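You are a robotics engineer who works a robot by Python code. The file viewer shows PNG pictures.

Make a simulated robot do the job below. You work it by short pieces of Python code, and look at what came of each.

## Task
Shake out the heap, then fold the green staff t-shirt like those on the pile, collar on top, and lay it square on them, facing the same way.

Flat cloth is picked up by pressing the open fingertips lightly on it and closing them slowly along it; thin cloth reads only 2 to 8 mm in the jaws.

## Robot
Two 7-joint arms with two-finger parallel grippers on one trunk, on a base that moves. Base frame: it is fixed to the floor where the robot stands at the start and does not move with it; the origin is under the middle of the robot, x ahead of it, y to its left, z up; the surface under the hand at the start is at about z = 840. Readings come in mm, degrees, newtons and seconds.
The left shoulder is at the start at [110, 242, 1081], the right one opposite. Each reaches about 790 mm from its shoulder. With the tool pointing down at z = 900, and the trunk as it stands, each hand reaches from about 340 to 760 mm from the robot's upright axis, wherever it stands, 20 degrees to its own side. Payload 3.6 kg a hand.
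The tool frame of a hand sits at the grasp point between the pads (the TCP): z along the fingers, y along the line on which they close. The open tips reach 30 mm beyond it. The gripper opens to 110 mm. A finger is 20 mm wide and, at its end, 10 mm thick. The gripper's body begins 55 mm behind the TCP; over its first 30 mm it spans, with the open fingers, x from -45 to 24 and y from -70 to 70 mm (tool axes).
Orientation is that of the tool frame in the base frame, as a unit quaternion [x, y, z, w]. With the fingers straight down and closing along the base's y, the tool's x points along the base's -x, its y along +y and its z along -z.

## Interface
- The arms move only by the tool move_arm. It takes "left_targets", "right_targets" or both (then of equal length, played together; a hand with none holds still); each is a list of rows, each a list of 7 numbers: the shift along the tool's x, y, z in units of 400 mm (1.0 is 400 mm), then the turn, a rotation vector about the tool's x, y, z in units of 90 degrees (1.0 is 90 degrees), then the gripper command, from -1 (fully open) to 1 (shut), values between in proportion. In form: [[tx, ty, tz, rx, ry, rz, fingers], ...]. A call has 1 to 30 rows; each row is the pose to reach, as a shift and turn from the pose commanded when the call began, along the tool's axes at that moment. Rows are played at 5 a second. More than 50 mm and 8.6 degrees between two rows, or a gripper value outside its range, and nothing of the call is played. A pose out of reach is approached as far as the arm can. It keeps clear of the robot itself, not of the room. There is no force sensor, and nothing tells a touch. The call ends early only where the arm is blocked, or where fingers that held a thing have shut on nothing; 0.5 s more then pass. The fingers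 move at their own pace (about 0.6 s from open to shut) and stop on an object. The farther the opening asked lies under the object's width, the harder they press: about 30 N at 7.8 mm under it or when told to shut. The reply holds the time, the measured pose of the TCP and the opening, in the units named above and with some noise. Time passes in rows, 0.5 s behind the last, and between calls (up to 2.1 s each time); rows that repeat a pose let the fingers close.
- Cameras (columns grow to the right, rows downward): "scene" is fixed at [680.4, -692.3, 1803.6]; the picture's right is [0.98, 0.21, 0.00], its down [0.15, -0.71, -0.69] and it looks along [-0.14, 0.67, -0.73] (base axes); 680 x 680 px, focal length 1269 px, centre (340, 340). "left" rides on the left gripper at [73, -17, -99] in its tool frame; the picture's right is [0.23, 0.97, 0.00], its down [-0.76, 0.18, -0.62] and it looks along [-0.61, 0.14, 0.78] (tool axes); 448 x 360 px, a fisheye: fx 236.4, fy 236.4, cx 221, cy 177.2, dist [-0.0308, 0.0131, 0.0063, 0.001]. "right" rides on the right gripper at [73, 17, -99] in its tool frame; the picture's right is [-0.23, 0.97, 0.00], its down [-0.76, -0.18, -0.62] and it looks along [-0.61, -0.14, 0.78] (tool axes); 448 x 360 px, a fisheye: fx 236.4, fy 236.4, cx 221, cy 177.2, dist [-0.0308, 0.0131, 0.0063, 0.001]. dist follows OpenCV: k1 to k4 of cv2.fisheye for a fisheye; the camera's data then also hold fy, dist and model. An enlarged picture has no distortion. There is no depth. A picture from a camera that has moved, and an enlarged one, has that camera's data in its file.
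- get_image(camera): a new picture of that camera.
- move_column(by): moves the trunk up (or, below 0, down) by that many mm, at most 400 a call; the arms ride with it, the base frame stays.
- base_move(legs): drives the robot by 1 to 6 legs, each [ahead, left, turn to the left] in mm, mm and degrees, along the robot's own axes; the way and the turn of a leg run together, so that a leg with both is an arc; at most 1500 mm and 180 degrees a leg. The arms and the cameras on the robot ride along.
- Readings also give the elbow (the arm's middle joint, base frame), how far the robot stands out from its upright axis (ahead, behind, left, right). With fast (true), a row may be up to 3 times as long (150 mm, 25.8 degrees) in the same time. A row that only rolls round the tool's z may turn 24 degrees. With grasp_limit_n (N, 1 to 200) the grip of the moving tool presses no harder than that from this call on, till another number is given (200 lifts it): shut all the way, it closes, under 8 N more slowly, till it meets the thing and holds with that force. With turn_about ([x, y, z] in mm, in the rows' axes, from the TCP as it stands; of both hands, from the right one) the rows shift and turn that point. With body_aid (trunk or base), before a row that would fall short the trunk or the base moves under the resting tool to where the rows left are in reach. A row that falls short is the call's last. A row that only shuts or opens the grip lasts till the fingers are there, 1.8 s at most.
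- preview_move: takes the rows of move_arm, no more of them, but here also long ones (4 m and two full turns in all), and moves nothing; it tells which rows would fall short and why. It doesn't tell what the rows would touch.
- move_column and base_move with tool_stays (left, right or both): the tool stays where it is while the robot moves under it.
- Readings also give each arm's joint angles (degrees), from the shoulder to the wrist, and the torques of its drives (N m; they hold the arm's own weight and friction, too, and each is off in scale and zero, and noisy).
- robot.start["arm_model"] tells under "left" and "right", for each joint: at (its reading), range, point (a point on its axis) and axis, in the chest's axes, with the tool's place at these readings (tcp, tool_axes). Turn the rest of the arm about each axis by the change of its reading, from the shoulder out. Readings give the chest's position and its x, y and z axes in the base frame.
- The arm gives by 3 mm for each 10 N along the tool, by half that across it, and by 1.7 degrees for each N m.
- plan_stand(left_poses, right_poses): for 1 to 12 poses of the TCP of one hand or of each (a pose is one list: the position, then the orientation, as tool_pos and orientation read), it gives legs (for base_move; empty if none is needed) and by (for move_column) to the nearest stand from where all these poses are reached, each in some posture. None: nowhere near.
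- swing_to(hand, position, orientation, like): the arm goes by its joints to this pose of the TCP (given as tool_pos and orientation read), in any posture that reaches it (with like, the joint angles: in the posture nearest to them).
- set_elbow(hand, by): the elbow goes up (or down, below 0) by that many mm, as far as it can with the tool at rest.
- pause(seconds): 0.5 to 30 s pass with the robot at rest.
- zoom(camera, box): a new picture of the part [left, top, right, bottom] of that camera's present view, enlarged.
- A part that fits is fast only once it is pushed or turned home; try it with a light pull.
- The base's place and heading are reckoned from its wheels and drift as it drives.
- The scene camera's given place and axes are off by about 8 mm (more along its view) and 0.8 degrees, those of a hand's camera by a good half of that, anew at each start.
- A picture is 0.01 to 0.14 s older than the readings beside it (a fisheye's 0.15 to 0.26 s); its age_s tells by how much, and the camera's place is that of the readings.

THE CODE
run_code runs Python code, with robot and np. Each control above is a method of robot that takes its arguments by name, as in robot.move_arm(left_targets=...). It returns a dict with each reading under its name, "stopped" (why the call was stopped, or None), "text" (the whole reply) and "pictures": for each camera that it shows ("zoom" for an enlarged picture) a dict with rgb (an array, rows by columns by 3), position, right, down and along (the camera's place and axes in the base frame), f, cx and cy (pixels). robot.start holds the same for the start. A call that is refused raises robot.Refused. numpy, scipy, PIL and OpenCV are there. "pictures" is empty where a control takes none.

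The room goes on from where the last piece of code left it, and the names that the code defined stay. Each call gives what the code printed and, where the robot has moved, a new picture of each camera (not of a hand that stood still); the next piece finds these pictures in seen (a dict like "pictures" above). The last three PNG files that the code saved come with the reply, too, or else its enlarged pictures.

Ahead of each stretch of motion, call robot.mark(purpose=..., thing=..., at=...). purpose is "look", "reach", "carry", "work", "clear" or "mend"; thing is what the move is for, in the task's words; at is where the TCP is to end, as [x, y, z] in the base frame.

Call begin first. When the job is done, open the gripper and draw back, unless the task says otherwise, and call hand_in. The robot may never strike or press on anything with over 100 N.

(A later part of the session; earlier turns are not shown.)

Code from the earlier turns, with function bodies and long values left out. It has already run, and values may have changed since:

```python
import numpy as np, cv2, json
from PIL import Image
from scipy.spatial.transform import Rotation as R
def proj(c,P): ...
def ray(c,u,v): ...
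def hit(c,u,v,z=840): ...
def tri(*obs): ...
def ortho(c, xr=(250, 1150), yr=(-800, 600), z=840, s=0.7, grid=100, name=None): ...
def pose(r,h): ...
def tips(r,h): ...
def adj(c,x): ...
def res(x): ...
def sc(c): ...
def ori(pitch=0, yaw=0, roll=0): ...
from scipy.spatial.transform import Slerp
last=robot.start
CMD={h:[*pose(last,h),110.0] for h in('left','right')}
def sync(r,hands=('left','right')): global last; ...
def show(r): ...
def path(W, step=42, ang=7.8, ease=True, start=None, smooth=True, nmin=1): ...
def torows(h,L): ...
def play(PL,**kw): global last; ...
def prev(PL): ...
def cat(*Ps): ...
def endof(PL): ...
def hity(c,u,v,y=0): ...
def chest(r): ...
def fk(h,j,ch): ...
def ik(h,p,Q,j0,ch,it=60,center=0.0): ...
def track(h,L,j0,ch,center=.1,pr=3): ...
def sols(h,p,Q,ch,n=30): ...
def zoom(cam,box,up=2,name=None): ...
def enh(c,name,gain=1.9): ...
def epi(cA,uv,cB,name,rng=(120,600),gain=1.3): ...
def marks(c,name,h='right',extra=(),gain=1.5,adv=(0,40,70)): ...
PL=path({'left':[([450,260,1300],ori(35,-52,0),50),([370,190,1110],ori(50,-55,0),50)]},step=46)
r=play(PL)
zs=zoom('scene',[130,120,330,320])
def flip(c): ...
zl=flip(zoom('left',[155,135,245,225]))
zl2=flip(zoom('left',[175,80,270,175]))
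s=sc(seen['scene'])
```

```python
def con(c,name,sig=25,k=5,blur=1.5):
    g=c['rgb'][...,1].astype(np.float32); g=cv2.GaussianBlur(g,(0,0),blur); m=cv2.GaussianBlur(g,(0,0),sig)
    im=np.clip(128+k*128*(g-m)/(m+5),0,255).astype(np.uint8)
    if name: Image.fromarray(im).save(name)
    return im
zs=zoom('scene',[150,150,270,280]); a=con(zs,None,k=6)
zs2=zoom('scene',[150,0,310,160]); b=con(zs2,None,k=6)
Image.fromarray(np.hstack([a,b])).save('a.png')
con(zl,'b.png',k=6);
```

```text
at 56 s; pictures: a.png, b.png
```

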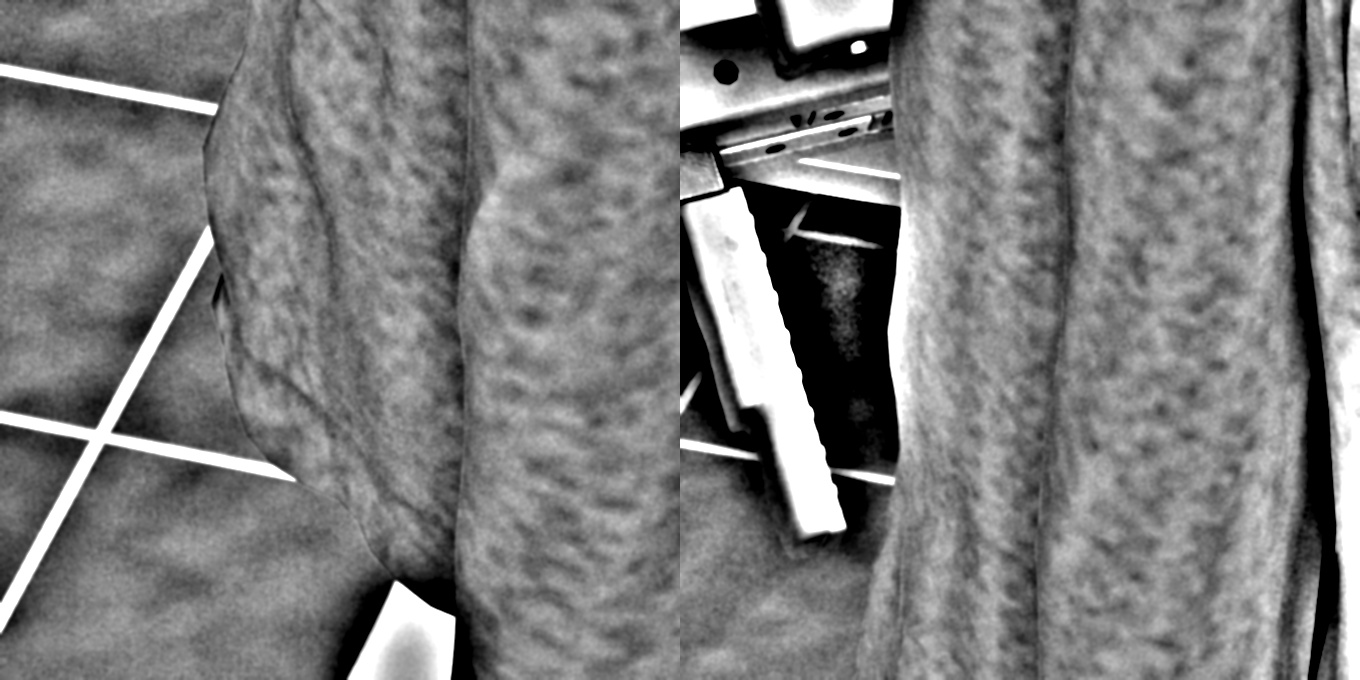

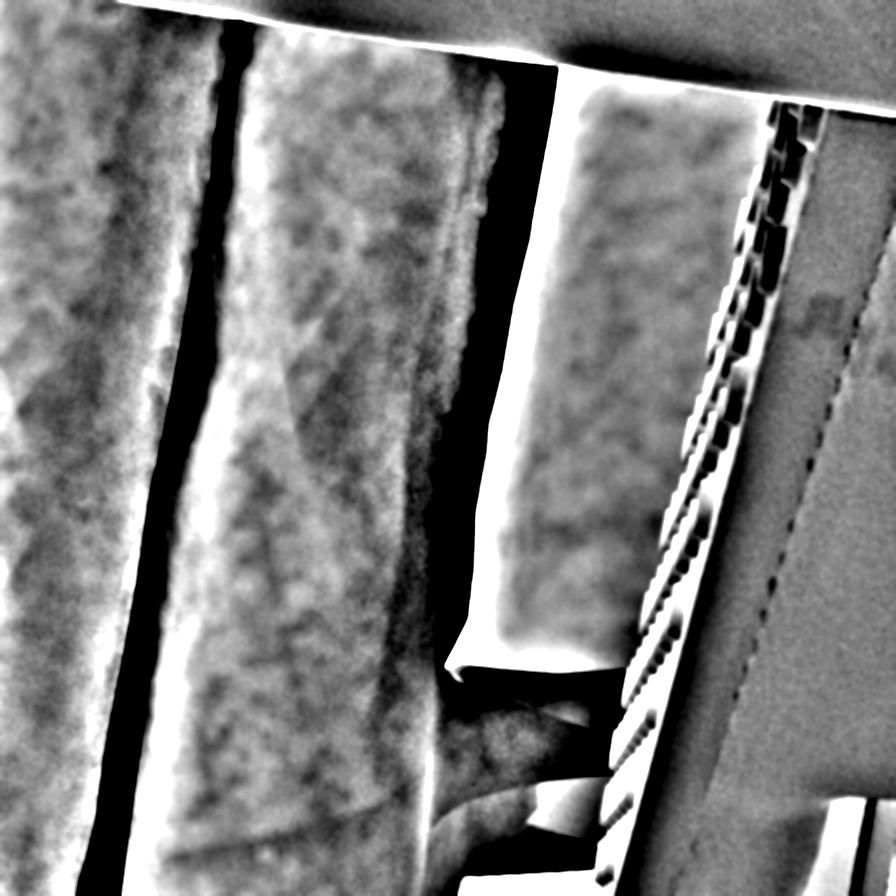

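```python
pr,qr,_=CMD['right']; tip=pr+qr.apply([0,0,22]); qr2=ori(68,48,270); pr2=tip-qr2.apply([0,0,22])
PL=path({'left':[([352,150,1110],ori(55,-48,0),90)],'right':[(pr2,qr2,0)]},step=20,ang=5)
prev(PL)
r=play(PL); show(r)
```

```text
7 rows: every row is in reach
t 58.0 stopped: None base [-0.5, 0.5, 0.1] chest [3.3, 0.2, 1485.6] trunk [-599.0, 164.0] out [520.0, 270.0, 560.0, 410.0]
  left [ 349.1  151.6 1112.3] z [ 0.55 -0.6  -0.58] y [0.74 0.67 0.  ] gap 90.2 j [8.2, 55.0, -50.6, 121.4, 34.0, -30.6, 23.3] el [68.0, 485.3, 1293.1]
  right [ 495.3  -12.3 1709.9] z [ 0.62  0.69 -0.37] y [-0.25 -0.28 -0.93] gap 2.5 j [156.3, 21.4, -130.0, 88.2, -29.7, 26.8, 73.7] el [162.1, -335.1, 1751.0]
at 58 s; pictures: scene, right, left
```

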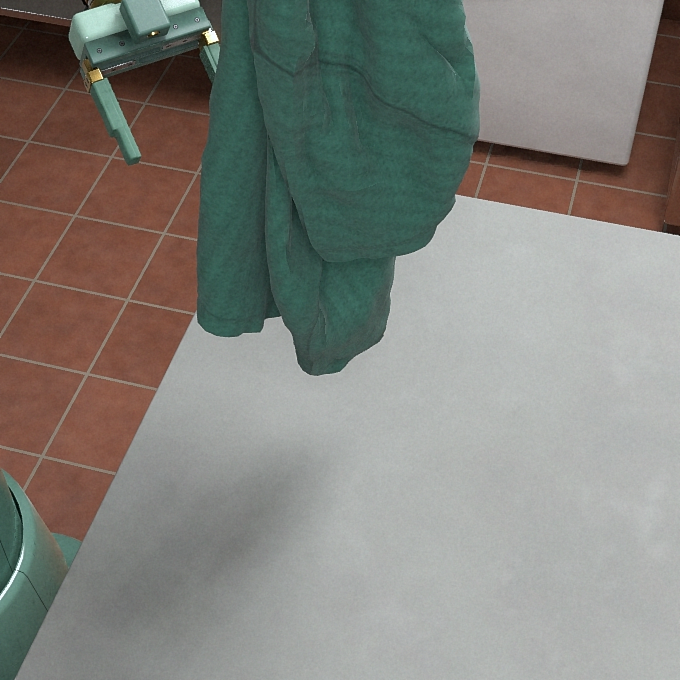

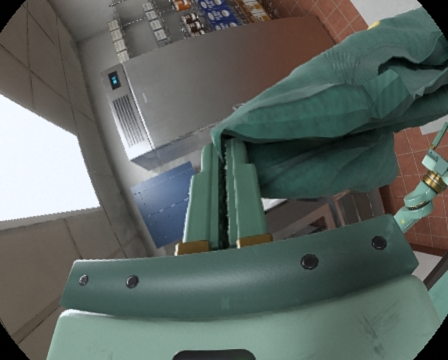

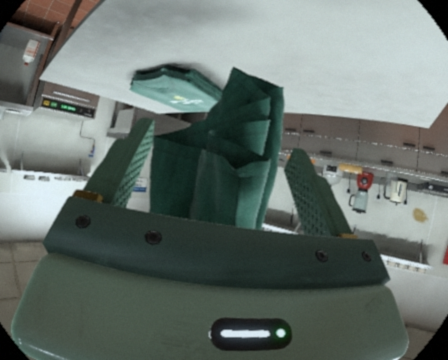

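```python
zl=flip(zoom('left',[150,100,280,230])); enh(zl,'a.png',2.2); con(zl,'b.png',k=5);
```

```text
at 60 s; pictures: a.png, b.png
```

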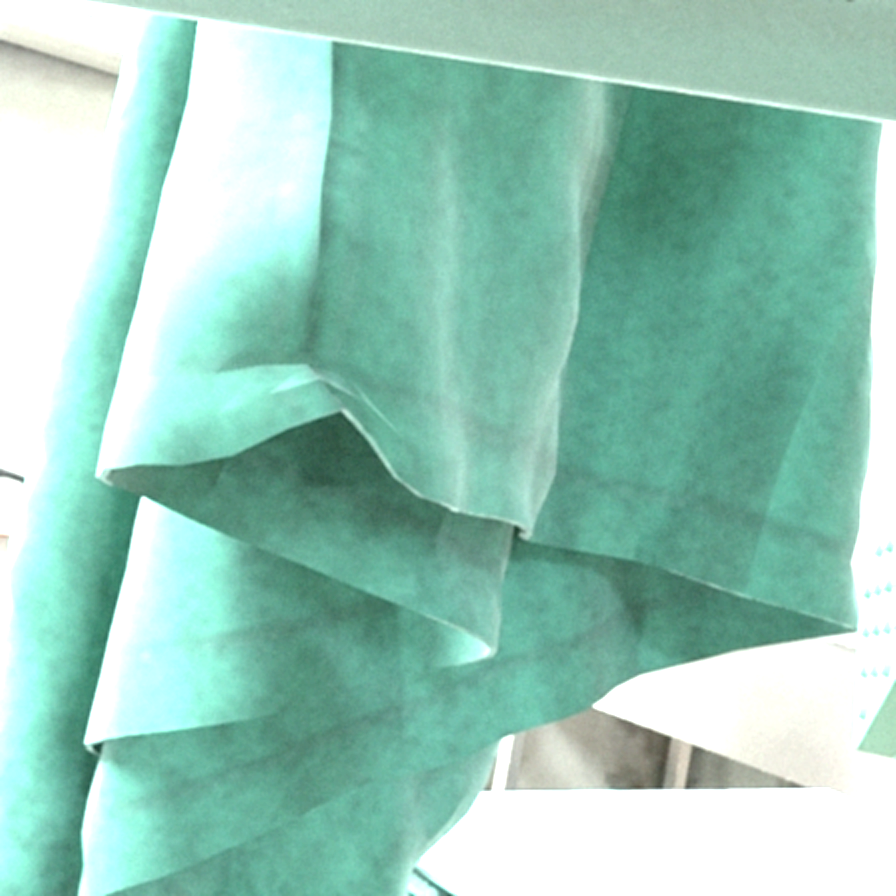

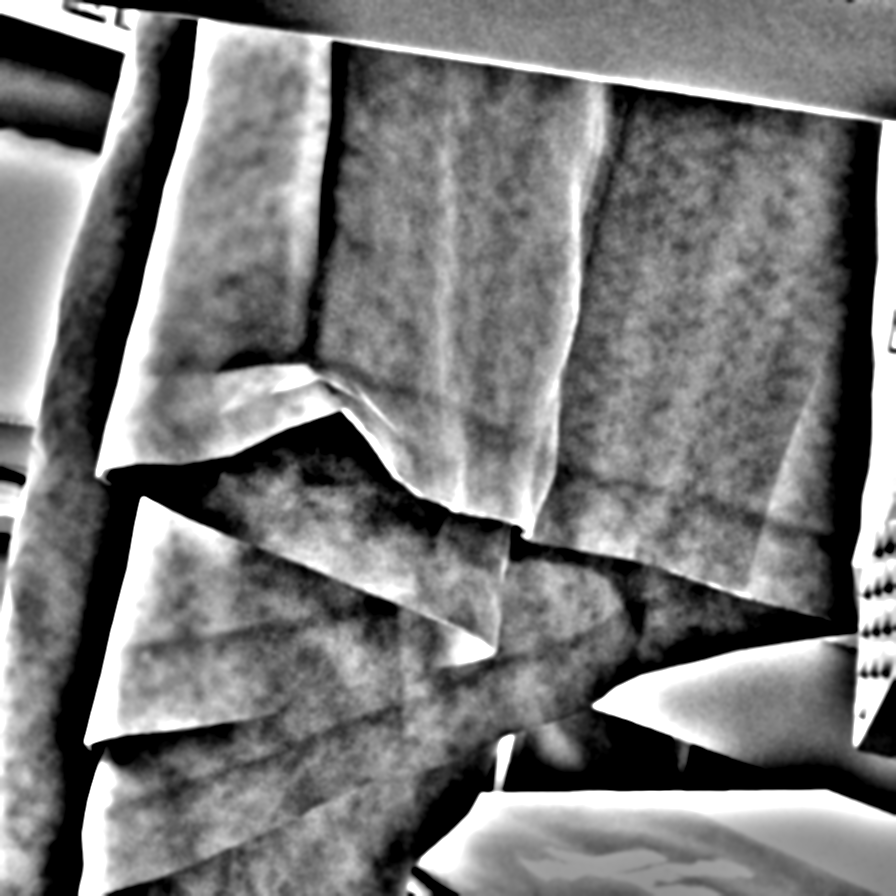

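```python
zlA=zl
print(zl['position'])
for t in(200,220,240,260,280): print(t,np.round(zl['position']+t*ray(zl,318,345)))
zs=zoom('scene',[100,100,340,340])
epi(zl,[(343,410),(102,475),(528,538),(856,628)],zs,'a.png',rng=(160,400))
zr=zoom('right',[370,60,448,220])
epi(zl,[(343,410),(102,475),(528,538),(856,628)],zr,'b.png',rng=(160,400),gain=1)
```

```text
[ 254.4  230.6 1109.5]
200 [ 415.  112. 1118.]
220 [ 431.  100. 1119.]
240 [ 447.   88. 1120.]
260 [ 463.   76. 1121.]
280 [ 479.   64. 1121.]
at 60 s; pictures: a.png, b.png
```

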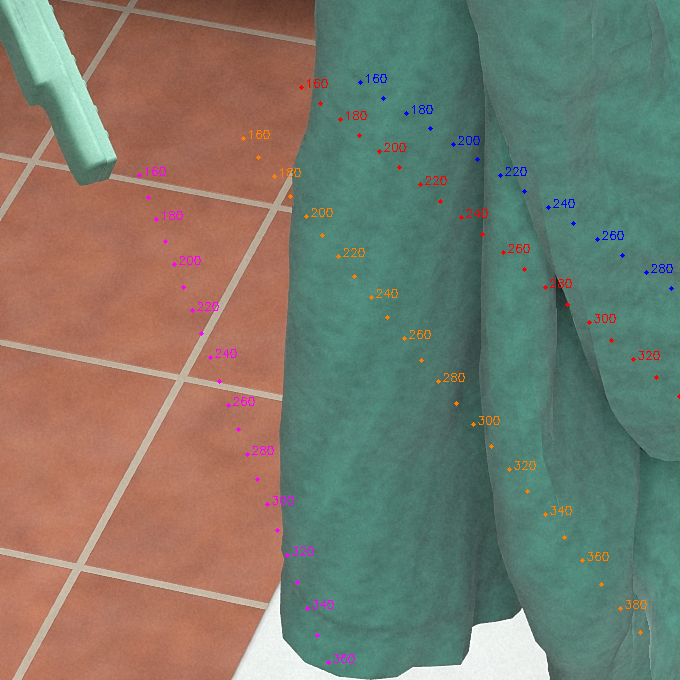

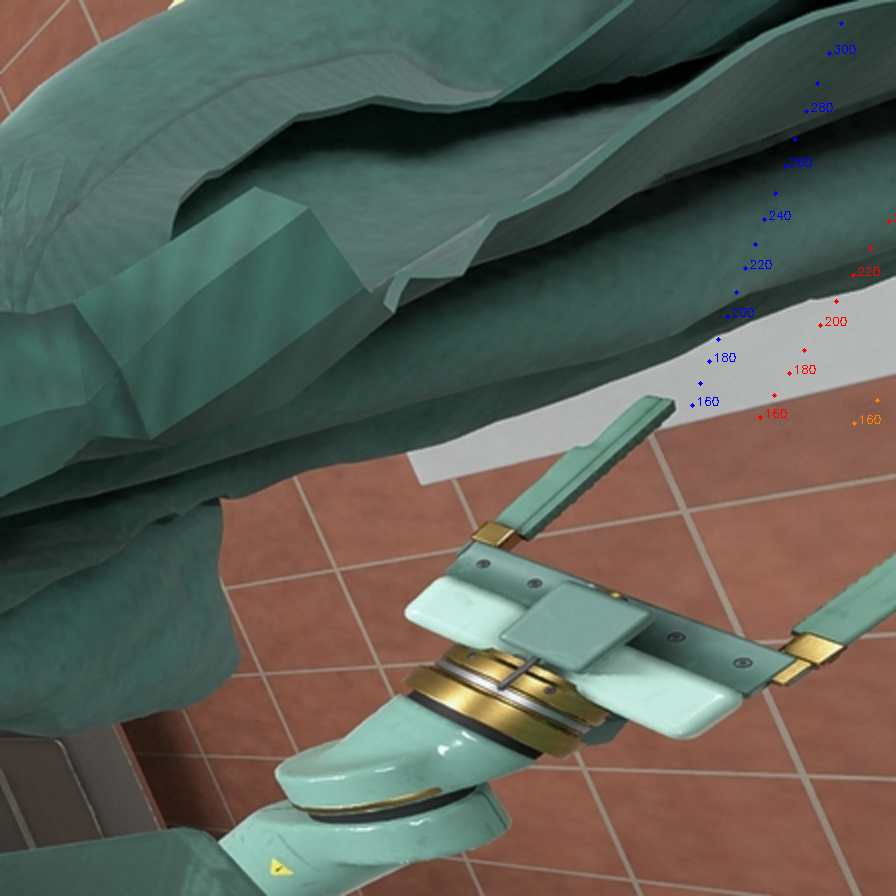

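```python
H0=np.array([430,101,1128.]); qh=ori(62,-40,0); dh=qh.apply([0,0,1])
PL=path({'left':[(H0-dh*62,qh,46)]},step=25); prev(PL)
r=play(PL); show(r)
zl=flip(zoom('left',[150,80,300,230])); marks(zl,'a.png','left',extra=[H0],gain=2,adv=(0,32,62))
epi(zlA,[(343,410),(312,368),(102,475)],zl,'b.png',rng=(170,300),gain=2.2)
```

```text
4 rows: every row is in reach
t 62.2 stopped: None base [-0.5, 0.5, 0.1] chest [3.2, 0.2, 1485.6] trunk [-599.0, 164.0] out [520.0, 270.0, 540.0, 410.0]
  left [ 385.4  136.5 1158.1] z [ 0.67 -0.57 -0.47] y [ 0.64  0.77 -0.  ] gap 46.2 j [5.4, 47.6, -41.5, 124.1, 27.5, -37.0, 31.9] el [64.0, 459.3, 1264.0]
  right [ 495.2  -12.3 1710.1] z [ 0.62  0.69 -0.37] y [-0.25 -0.28 -0.93] gap 2.5 j [156.3, 21.4, -130.0, 88.2, -29.7, 26.8, 73.7] el [162.1, -335.1, 1751.0]
at 62 s; pictures: scene, left, a.png, b.png
```

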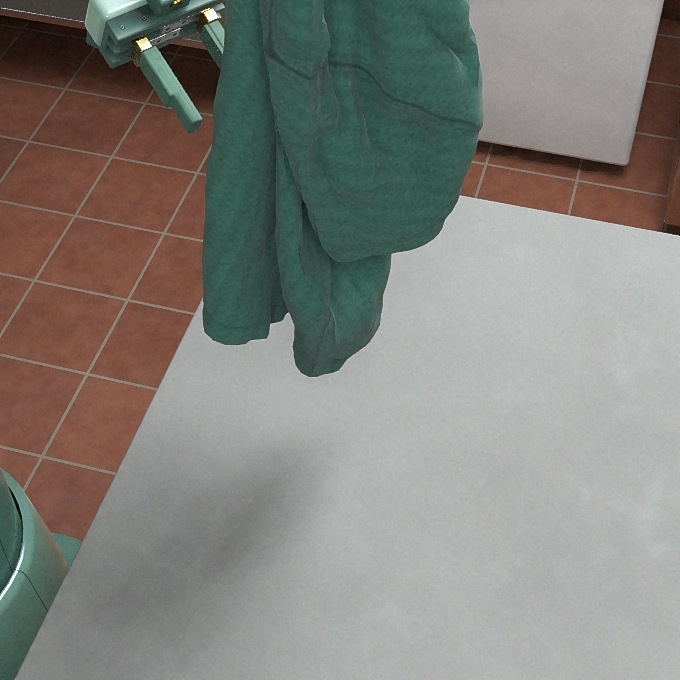

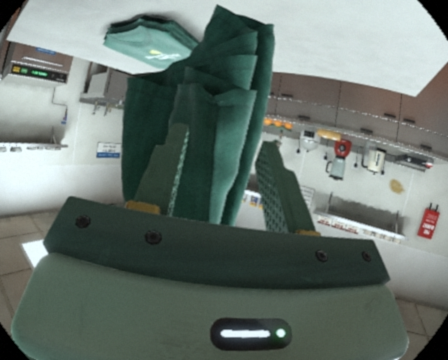

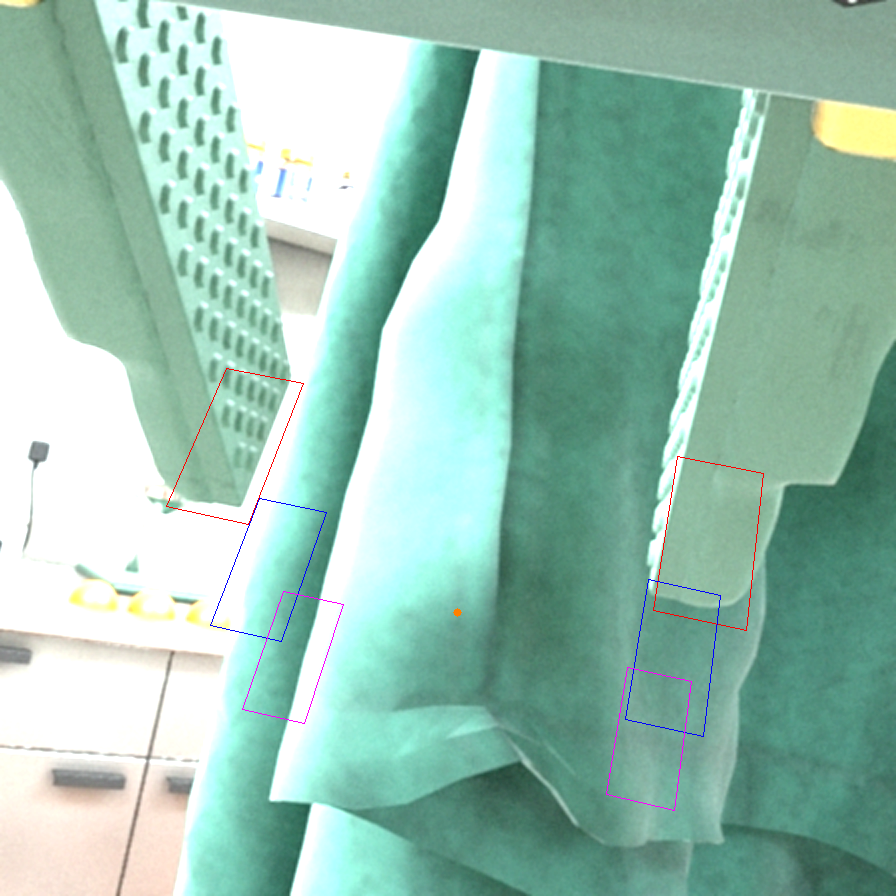

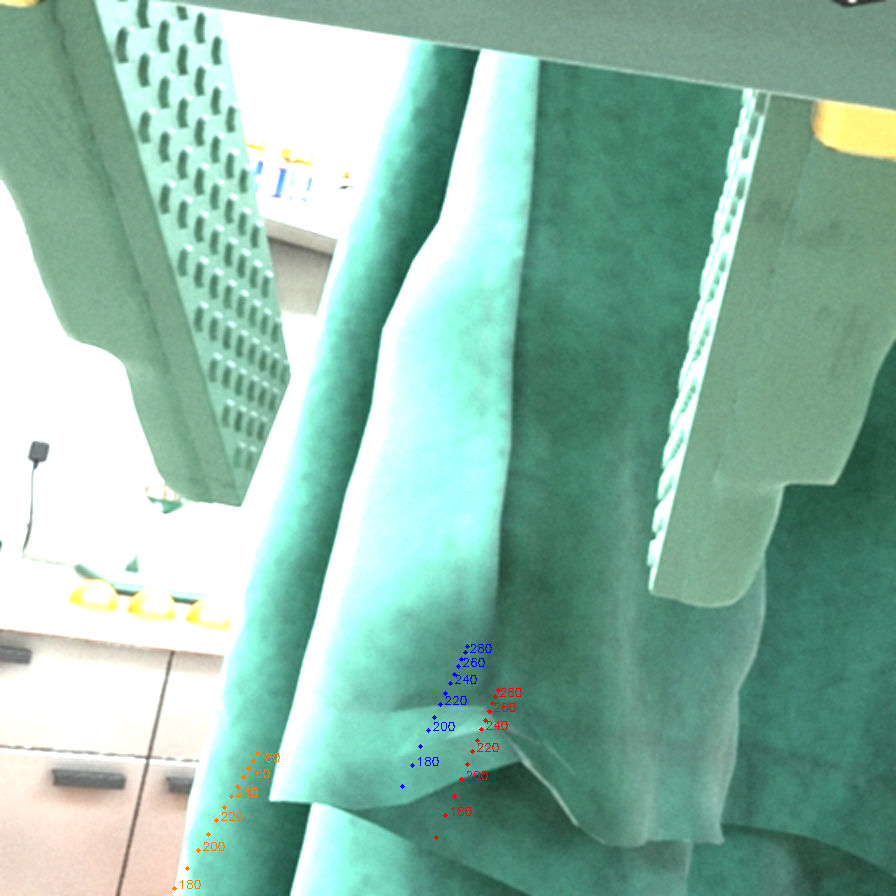

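```python
zl=flip(zoom('left',[150,80,300,230])); marks(zl,'a.png','left',extra=[H0],gain=2,adv=(0,32,62))
```

```text
at 62 s; pictures: a.png
```

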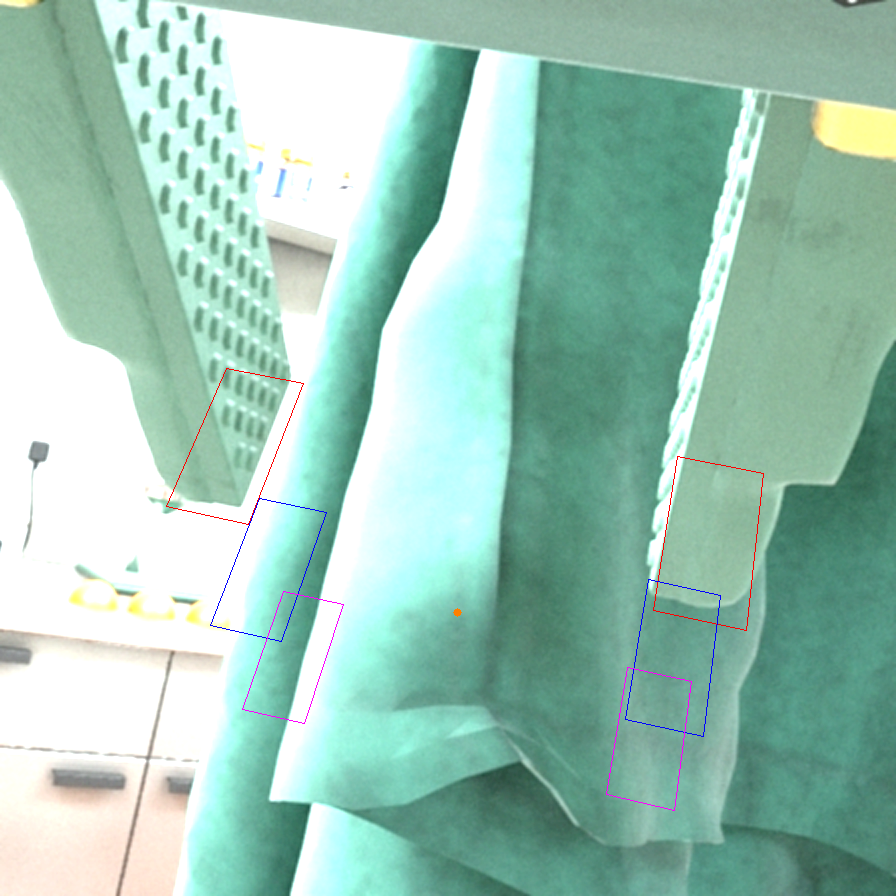

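```python
t=np.linalg.norm(H0-zl['position']); H1=zl['position']+t*ray(zl,500,560); print(t,H1)
H2=H1+np.array([dh[0],dh[1],0])/np.hypot(dh[0],dh[1])*6
PL=path({'left':[(H2-dh*35,qh,42),(H2,qh,42)]},step=18)
r=play(PL); show(r)
zl=flip(zoom('left',[150,80,300,230])); enh(zl,'a.png',2)
zr=zoom('right',[380,100,448,200],name='b.png')
```

```text
179.30181259541132 [ 427.8639614    97.24172306 1136.08906413]
t 63.7 stopped: None base [-0.5, 0.5, 0.1] chest [3.1, 0.2, 1485.7] trunk [-599.0, 164.0] out [520.0, 270.0, 490.0, 410.0]
  left [ 430.2   93.9 1137. ] z [ 0.67 -0.57 -0.48] y [ 0.64  0.77 -0.  ] gap 43.1 j [14.0, 36.9, -46.5, 112.5, 28.5, -38.2, 28.5] el [103.8, 411.8, 1236.0]
  right [ 495.1  -12.2 1710.1] z [ 0.62  0.69 -0.37] y [-0.25 -0.28 -0.93] gap 2.5 j [156.3, 21.4, -130.0, 88.2, -29.7, 26.8, 73.7] el [162.1, -335.1, 1751.0]
at 64 s; pictures: scene, left, a.png, b.png
```

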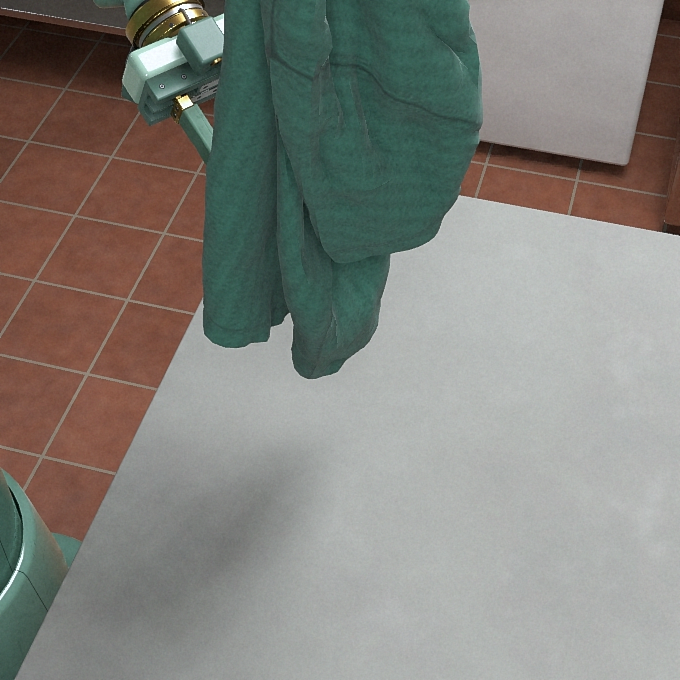

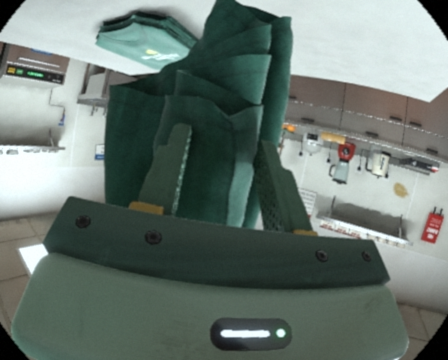

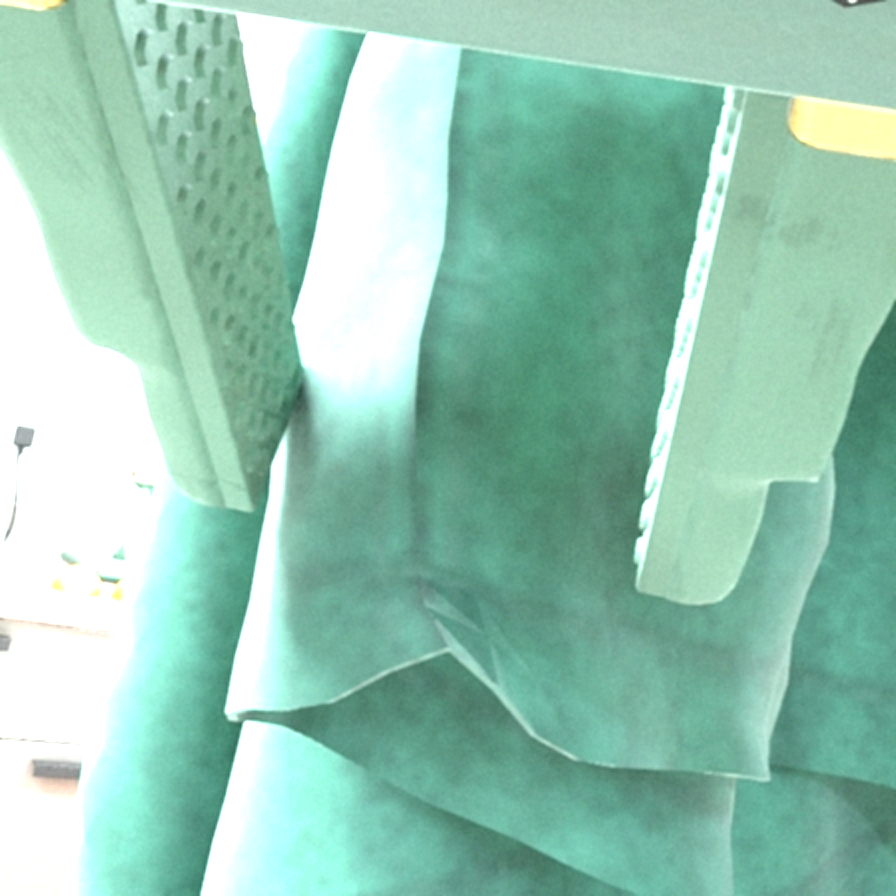

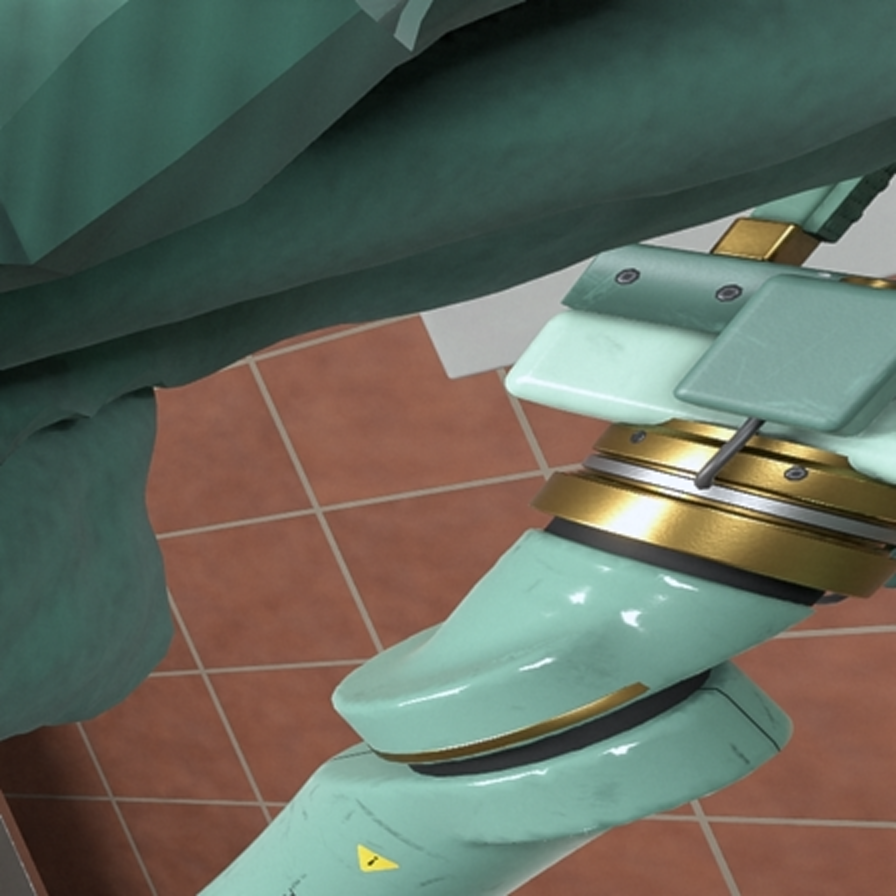

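```python
p,Q=pose(last,'left')
for t in(115,125,135,145,155): print(t,np.round(zl['position']+t*ray(zl,425,580)),np.round(Q.inv().apply(zl['position']+t*ray(zl,415,450)-p)))
dhh=np.array([dh[0],dh[1],0])/np.hypot(dh[0],dh[1])
H3=H2+dhh*12
r=play({'left':[(H2+dhh*6,qh,42),(H3,qh,34),(H3,qh,22),(H3,qh,10),(H3,qh,0),(H3,qh,0)]}); show(r)
zl=flip(zoom('left',[150,80,300,230])); enh(zl,'a.png',2)
```

```text
115 [ 423.   97. 1114.] [14.  1. -1.]
125 [ 432.   91. 1113.] [9. 3. 8.]
135 [ 440.   86. 1113.] [ 4.  4. 16.]
145 [ 449.   81. 1112.] [-1.  6. 25.]
155 [ 457.   75. 1112.] [-6.  8. 33.]
t 72.7 stopped: None base [-0.5, 0.5, 0.1] chest [3.3, 0.2, 1485.6] trunk [-599.0, 164.0] out [520.0, 270.0, 480.0, 410.0]
  left [ 439.8   85.9 1136.8] z [ 0.67 -0.57 -0.48] y [ 0.64  0.76 -0.  ] gap 3.1 j [15.8, 35.2, -47.2, 110.5, 29.2, -38.8, 28.2] el [113.0, 403.9, 1232.9]
  right [ 495.3  -12.3 1710. ] z [ 0.62  0.69 -0.37] y [-0.25 -0.28 -0.93] gap 2.5 j [156.3, 21.4, -130.0, 88.2, -29.7, 26.8, 73.7] el [162.1, -335.1, 1751.0]
at 73 s; pictures: scene, left, a.png
```

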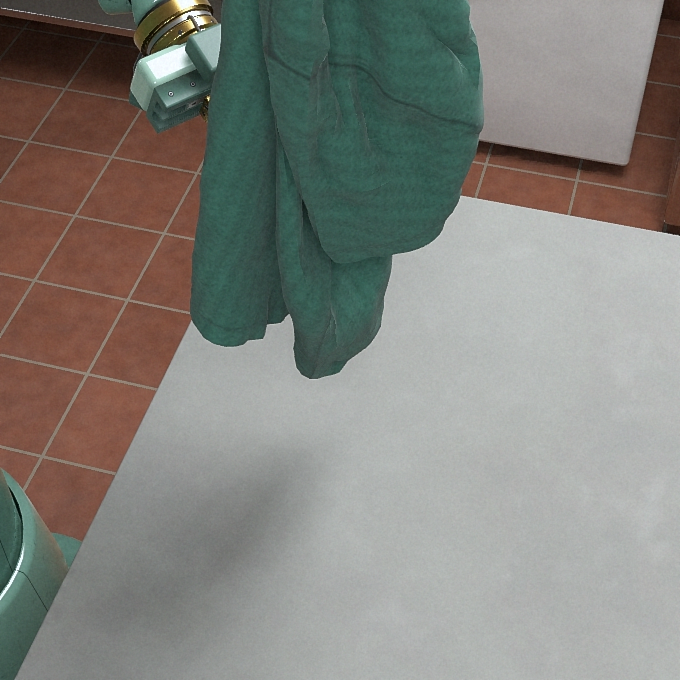

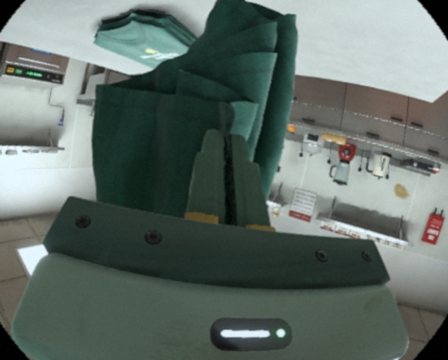

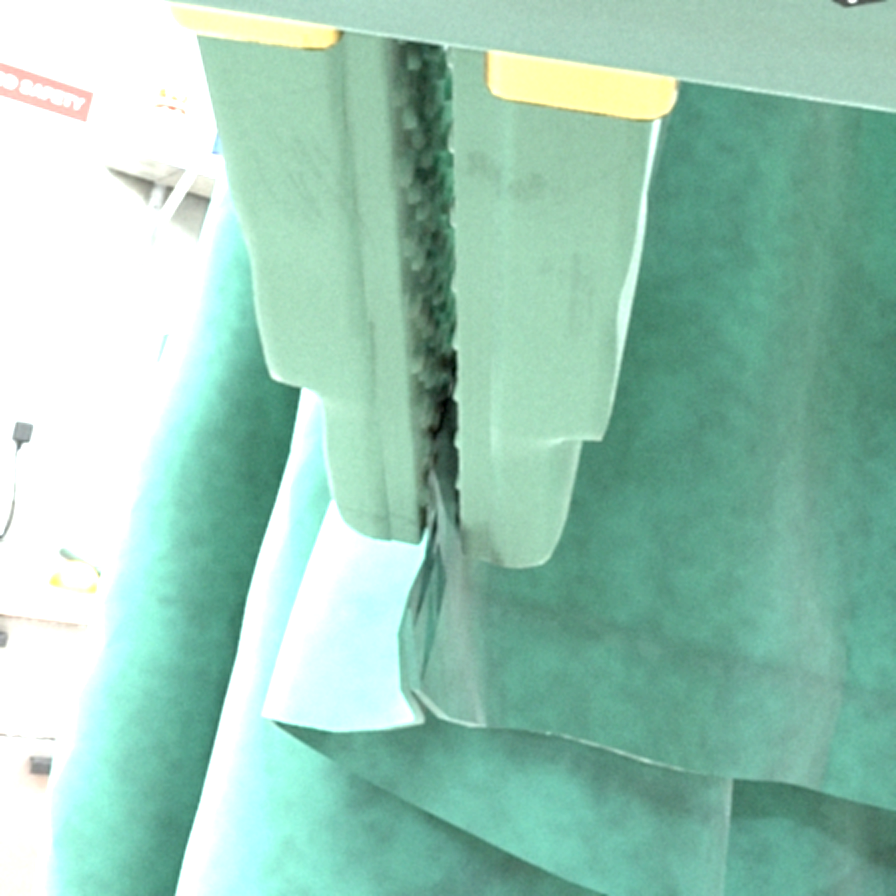

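```python
import os; print(sorted(os.listdir('.'))[-25:])
def chest_at(zc,base=(0,0,0)):
    # chest pose against trunk height, from the two heights seen so far
    tilt=np.interp(zc,[887,1086,1486],[25,14.6,0]); x=np.interp(zc,[887,1086,1486],[150,91,3])
    Rb=R.from_euler('z',base[2],degrees=True)
    return Rb.apply([x,0,zc])+[base[0],base[1],0],(Rb*R.from_euler('y',tilt,degrees=True)).as_matrix()
print(last['chest axes'])
for zc in(1086,1200):
  for bx in(70,110):
    ch=chest_at(zc,(bx,90,-3.5))
    for h,p,Q,j0 in(('right',[790,-215,960],ori(55,50,270),[110,30,-110,50,-30,50,40]),('right',[790,-215,960],ori(65,35,270),[110,30,-110,50,-30,50,40]),('left',[820,400,960],ori(55,-20,90),[80,40,-70,60,80,-50,-60])):
        j,ep,ea,pts=ik(h,p,Q,j0,ch,it=80,center=.1); print(zc,bx,h,np.round(j),round(ep),round(ea),np.round(pts[3]))
```

```text
['.link', '.mark', '.new', '.shown', 'a.png', 'b.png', 'c.png', 'cal_left.png', 'cal_right.png', 'now.json', 'o_left.png', 'o_right.png', 'o_scene.png', 'pics', 'printed.txt']
[[1.0, 0.0, -0.0075], [0.0, 1.0, 0.0], [0.0075, 0.0, 1.0]]
1086 70 right [ 111.   42. -107.   58.  -46.   53.   14.] 0 0 [ 403. -360. 1102.]
1086 70 right [ 112.   49. -110.   76.  -42.   21.   36.] 0 0 [ 376. -389. 1100.]
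1086 70 left [ 87.  55. -65.  80.  85. -51. -68.] 0 0 [ 404.  552. 1032.]
1086 110 right [ 114.   50. -109.   73.  -49.   46.   22.] 0 0 [ 409. -394. 1110.]
1086 110 right [ 118.   55. -117.   88.  -46.   14.   44.] 0 0 [ 386. -411. 1113.]
1086 110 left [ 85.  62. -65.  92.  81. -51. -60.] 0 0 [ 414.  577. 1036.]
1200 70 right [  91.   30. -101.   33.  -39.   57.   -5.] 0 0 [ 412. -303. 1143.]
1200 70 right [ 86.  40. -94.  57. -32.  24.  10.] 0 0 [ 376. -351. 1129.]
1200 70 left [ 74.  47. -68.  66.  82. -35. -82.] 0 0 [ 395.  523. 1103.]
1200 110 right [  93.   42. -103.   57.  -40.   44.    4.] 0 0 [ 415. -360. 1157.]
1200 110 right [ 86.  49. -97.  72. -34.  16.  17.] 0 0 [ 386. -385. 1138.]
1200 110 left [ 71.  55. -69.  80.  73. -34. -69.] 0 0 [ 405.  554. 1108.]
at 73 s; pictures: none, as the robot has not moved
```

```python
TA=np.radians(-3.5); E1=np.array([np.cos(TA),np.sin(TA),0]); E2=np.array([-np.sin(TA),np.cos(TA),0]); T0=np.array([355,414,0.])
def tb(d,w,z): return T0+d*E1-w*E2+[0,0,z]     # d: beyond near edge, w: from left end
def untb(p): p=np.array(p)-T0; return np.array([p@E1,-p@E2,p[2]])
def tcp(tip,Q,k=22): return np.array(tip)-Q.apply([0,0,k])
def tipof(h,k=22): return CMD[h][0]+CMD[h][1].apply([0,0,k])
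print(untb([655,-190,0]),untb([645,-281,0]),np.linalg.norm(tipof('left')-tipof('right')))
S_0,H_0=tipof('right'),tipof('left'); S_1,H_1=tb(-10,612,1480),tb(-10,27,1480)
qR1,qL1=ori(62,55,270),ori(50,-5,90)
def spread(n=6):
    W={'left':[],'right':[]}; u0=(H_0-S_0); L0=np.linalg.norm(u0); u0=u0/L0; u1=(H_1-S_1); L1=np.linalg.norm(u1); u1=u1/L1
    ax=np.cross(u0,u1); an=np.arccos(u0@u1); ax/=np.linalg.norm(ax)
    sr=Slerp([0,1],R.concatenate([CMD['right'][1],qR1])); sl=Slerp([0,1],R.concatenate([CMD['left'][1],qL1]))
    for t in np.linspace(0,1,n+1)[1:]:
        u=R.from_rotvec(ax*an*t).apply(u0); m=(S_0+H_0)/2*(1-t)+(S_1+H_1)/2*t; m[0]+=50*np.sin(np.pi*t); m[2]+=40*np.sin(np.pi*t); L=L0+(L1-L0)*t-25*np.sin(np.pi*t)
        W['left'].append((tcp(m+u*L/2,sl(t)),sl(t),0)); W['right'].append((tcp(m-u*L/2,sr(t)),sr(t),0))
    return W
PL=path(spread(),step=35); prev(PL)
jl=track('left',PL['left'],last['left_joint angles'],chest(last)); jr=track('right',PL['right'],last['right_joint angles'],chest(last))
```

```text
[336.31375741 584.55885639   0.        ] [331.88782652 675.99960844   0.        ] 582.4152739824473
17 rows: right hand would fall short: row 17 (row 17: joint 4 at its end (1 is at the shoulder); short by 18.0 mm and 0.0 degrees; the last pose is in reach with the trunk moved by -50.0 mm; with body_aid the robot looks for a place from which the rows are in reach)
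0 [ 443.  100. 1145.] [ 17.  38. -47. 112.  31. -39.  27.] 0.0 0.0 el [ 116.  416. 1243.]
3 [ 447.  179. 1206.] [ 26.  55. -48. 122.  44. -46.  23.] 0.0 0.0 el [ 125.  486. 1317.]
6 [ 443.  250. 1277.] [ 36.  71. -48. 128.  61. -51.  11.] 0.0 0.0 el [ 110.  530. 1398.]
9 [ 420.  313. 1351.] [ 44.  87. -45. 133.  78. -55.  -4.] 0.0 0.0 el [  65.  552. 1472.]
12 [ 380.  361. 1422.] [ 50. 103. -40. 137.  94. -56. -21.] 0.0 0.0 el [  -2.  550. 1536.]
15 [ 334.  387. 1485.] [ 58. 116. -36. 140. 108. -60. -38.] 0.0 0.0 el [ -66.  530. 1569.]
16 [ 327.  389. 1494.] [ 61. 117. -35. 140. 111. -61. -40.] 0.0 0.0 el [ -75.  528. 1569.]
0 [ 495.  -21. 1713.] [ 153.   25. -124.   88.  -44.   31.   81.] 0.0 0.0 el [ 173. -352. 1737.]
3 [ 486.  -81. 1719.] [ 140.   39. -102.   90.  -70.   50.   83.] 0.0 0.0 el [ 197. -414. 1681.]
6 [ 465. -133. 1702.] [132.  49. -90.  96. -78.  60.  79.] 0.0 0.0 el [ 192. -458. 1636.]
9 [ 426. -176. 1656.] [125.  62. -83. 109. -81.  64.  77.] 0.0 0.0 el [ 163. -503. 1587.]
12 [ 367. -204. 1583.] [117.  78. -79. 127. -81.  61.  77.] 0.0 0.0 el [ 105. -540. 1534.]
15 [ 306. -212. 1504.] [109.  93. -79. 144. -79.  53.  75.] 0.6 0.2 el [  31. -555. 1494.]
16 [ 297. -212. 1490.] [112.  95. -84. 144. -77.  54.  71.] 7.4 2.0 el [  25. -555. 1490.]
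at 73 s; pictures: scene
```

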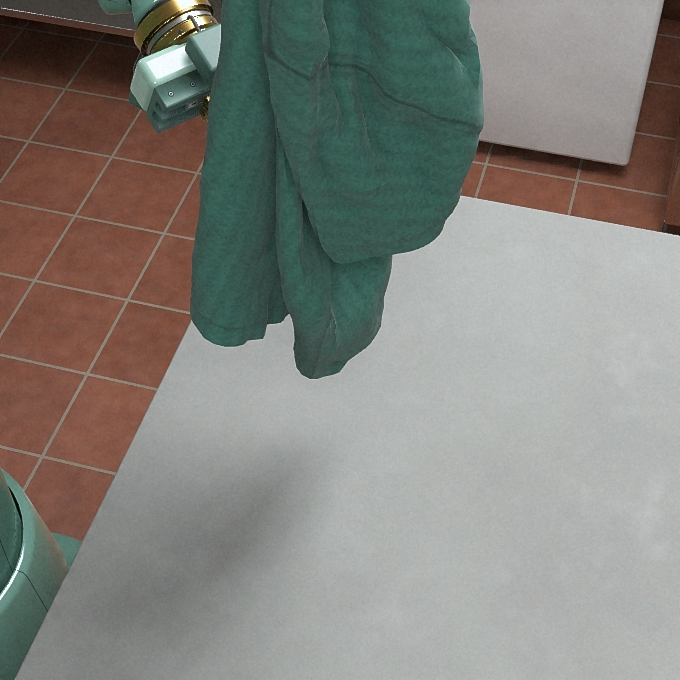

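```python
S_1,H_1=tb(80,612,1550),tb(80,27,1550)
qR1,qL1=ori(55,62,270),ori(45,-5,90)
PL=path(spread(),step=35); rr=prev(PL)
if 'every row' in rr['text']:
    robot.mark(purpose='work',thing='green staff t-shirt, spread it between shoulder and hem',at=list(map(float,np.round(PL['left'][-1][0]))))
    r=play(PL); show(r)
```

```text
17 rows: every row is in reach
t 76.6 stopped: None base [-0.5, 0.5, 0.1] chest [3.2, 0.2, 1485.3] trunk [-599.0, 164.0] out [450.0, 270.0, 610.0, 600.0]
  left [ 416.2  383.1 1568.1] z [ 0.7  -0.06 -0.71] y [ 0.71 -0.06  0.7 ] gap 3.4 j [88.2, 73.8, -41.1, 115.0, 123.3, -118.1, -18.1] el [129.0, 536.0, 1503.1]
  right [ 388.3 -218.8 1561.2] z [ 0.38  0.73 -0.57] y [-0.27 -0.5  -0.82] gap 2.5 j [148.4, 71.5, -120.1, 116.8, -61.4, 61.9, 51.6] el [99.9, -530.0, 1581.8]
at 77 s; pictures: scene, right, left
```

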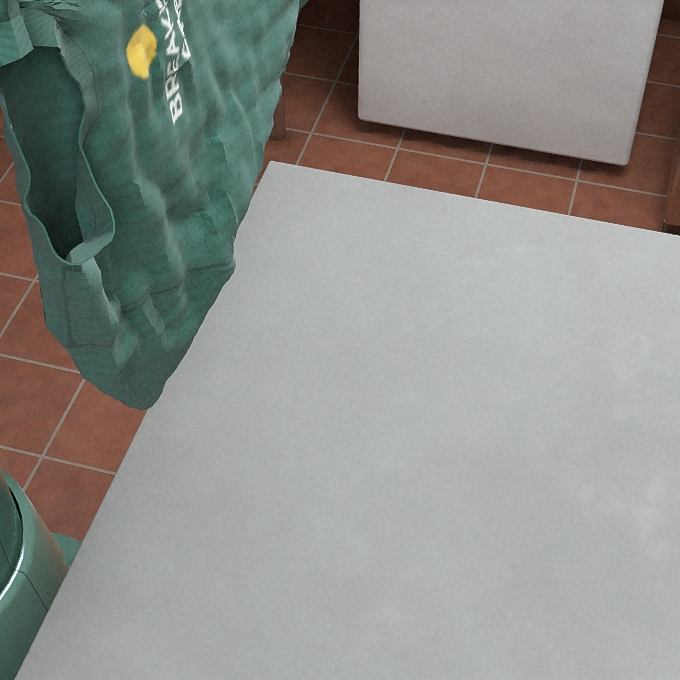

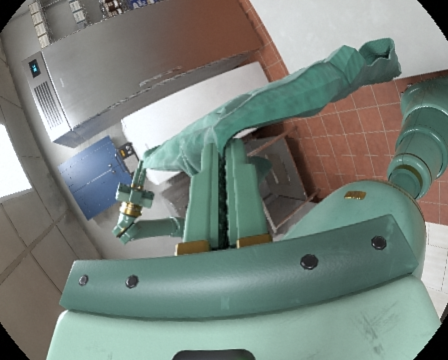

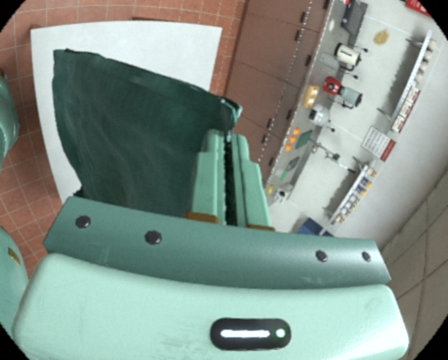

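```python
zr=zoom('right',[110,20,410,260],name='a.png')
zl=zoom('left',[20,10,260,240]); enh(zl,'b.png',1.7)
zs=zoom('scene',[0,0,330,430]); enh(zs,'c.png',1.3)
```

```text
at 79 s; pictures: a.png, b.png, c.png
```

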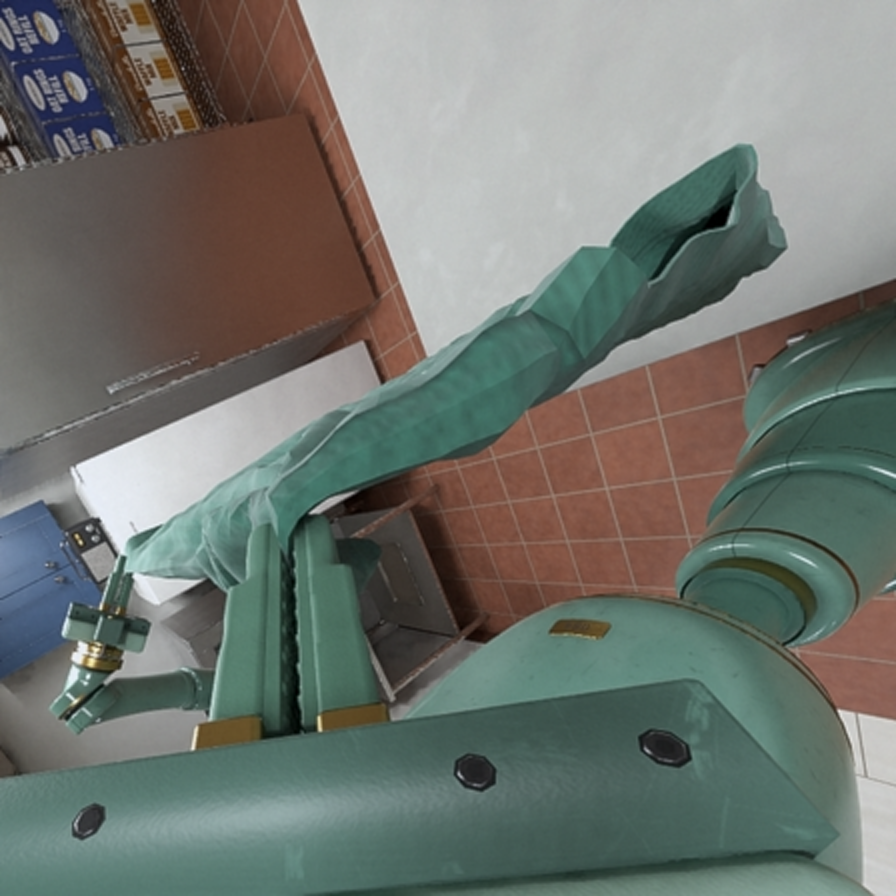

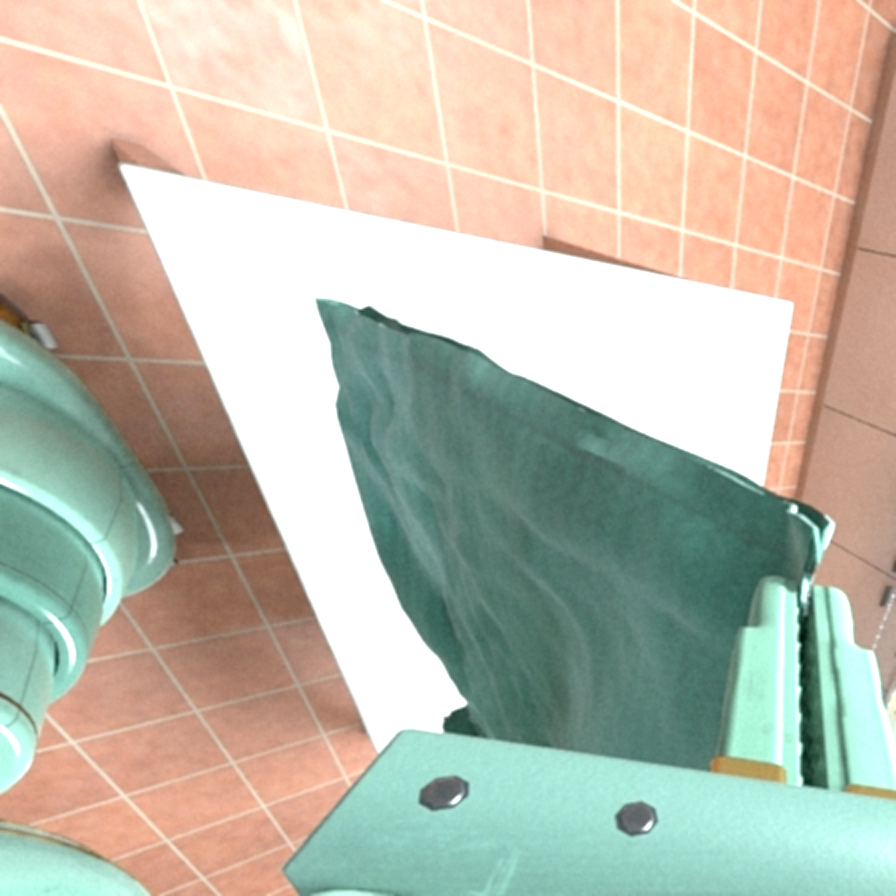

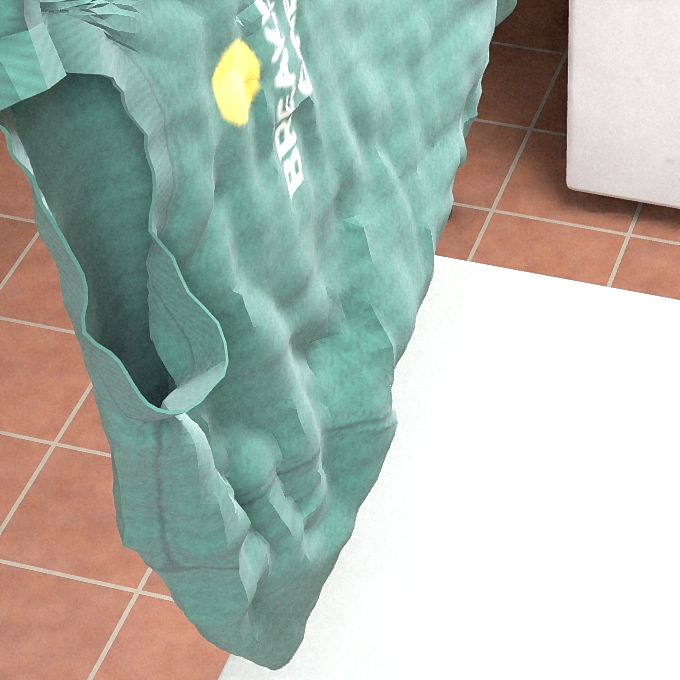

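```python
def hitd(c,u,v,d):
    r_=ray(c,u,v); return c['position']+r_*(d-(c['position']-T0)@E1)/(r_@E1)
for nm,c,uv in(('hem low',zl,(318,300)),('hem top',zl,(830,520)),('low neck',zs,(165,412)),('low S',zs,(165,565)),('low cuff',zs,(280,668)),('low armpit',zs,(395,420)),('up neck',zs,(20,110))):
    print(nm,np.round(untb(hitd(c,*uv,80))))
print('low neck tri',tri((zs,165,412),(zr,752,147)))
print('legs',hit(zl,112,143,0),hit(zl,545,240,0))
def shifted(dv): return {h:(CMD[h][0]+dv,CMD[h][1],0) for h in('left','right')}
seq=[shifted(np.array(v,float)) for v in((0,0,45),(10,0,-35),(0,0,50),(10,0,-35),(0,0,40),(0,0,10))]
PL={h:[s_[h] for s_ in seq] for h in('left','right')}
prev(PL);
```

```text
hem low [  80.   57. 1006.]
hem top [  80.   -3. 1555.]
low neck [  80.  555. 1221.]
low S [  80.  579. 1152.]
low cuff [ 80. 488. 971.]
low armpit [ 80. 296. 973.]
up neck [  80.  609. 1409.]
low neck tri (array([ 442.96185751, -234.11645306, 1311.87911634]), [3.1549173918172793, 3.1549173918172078])
legs [381.73546511 370.96827865   0.        ] [1078.16965474  323.49299143    0.        ]
6 rows: every row is in reach
at 80 s; pictures: scene
```

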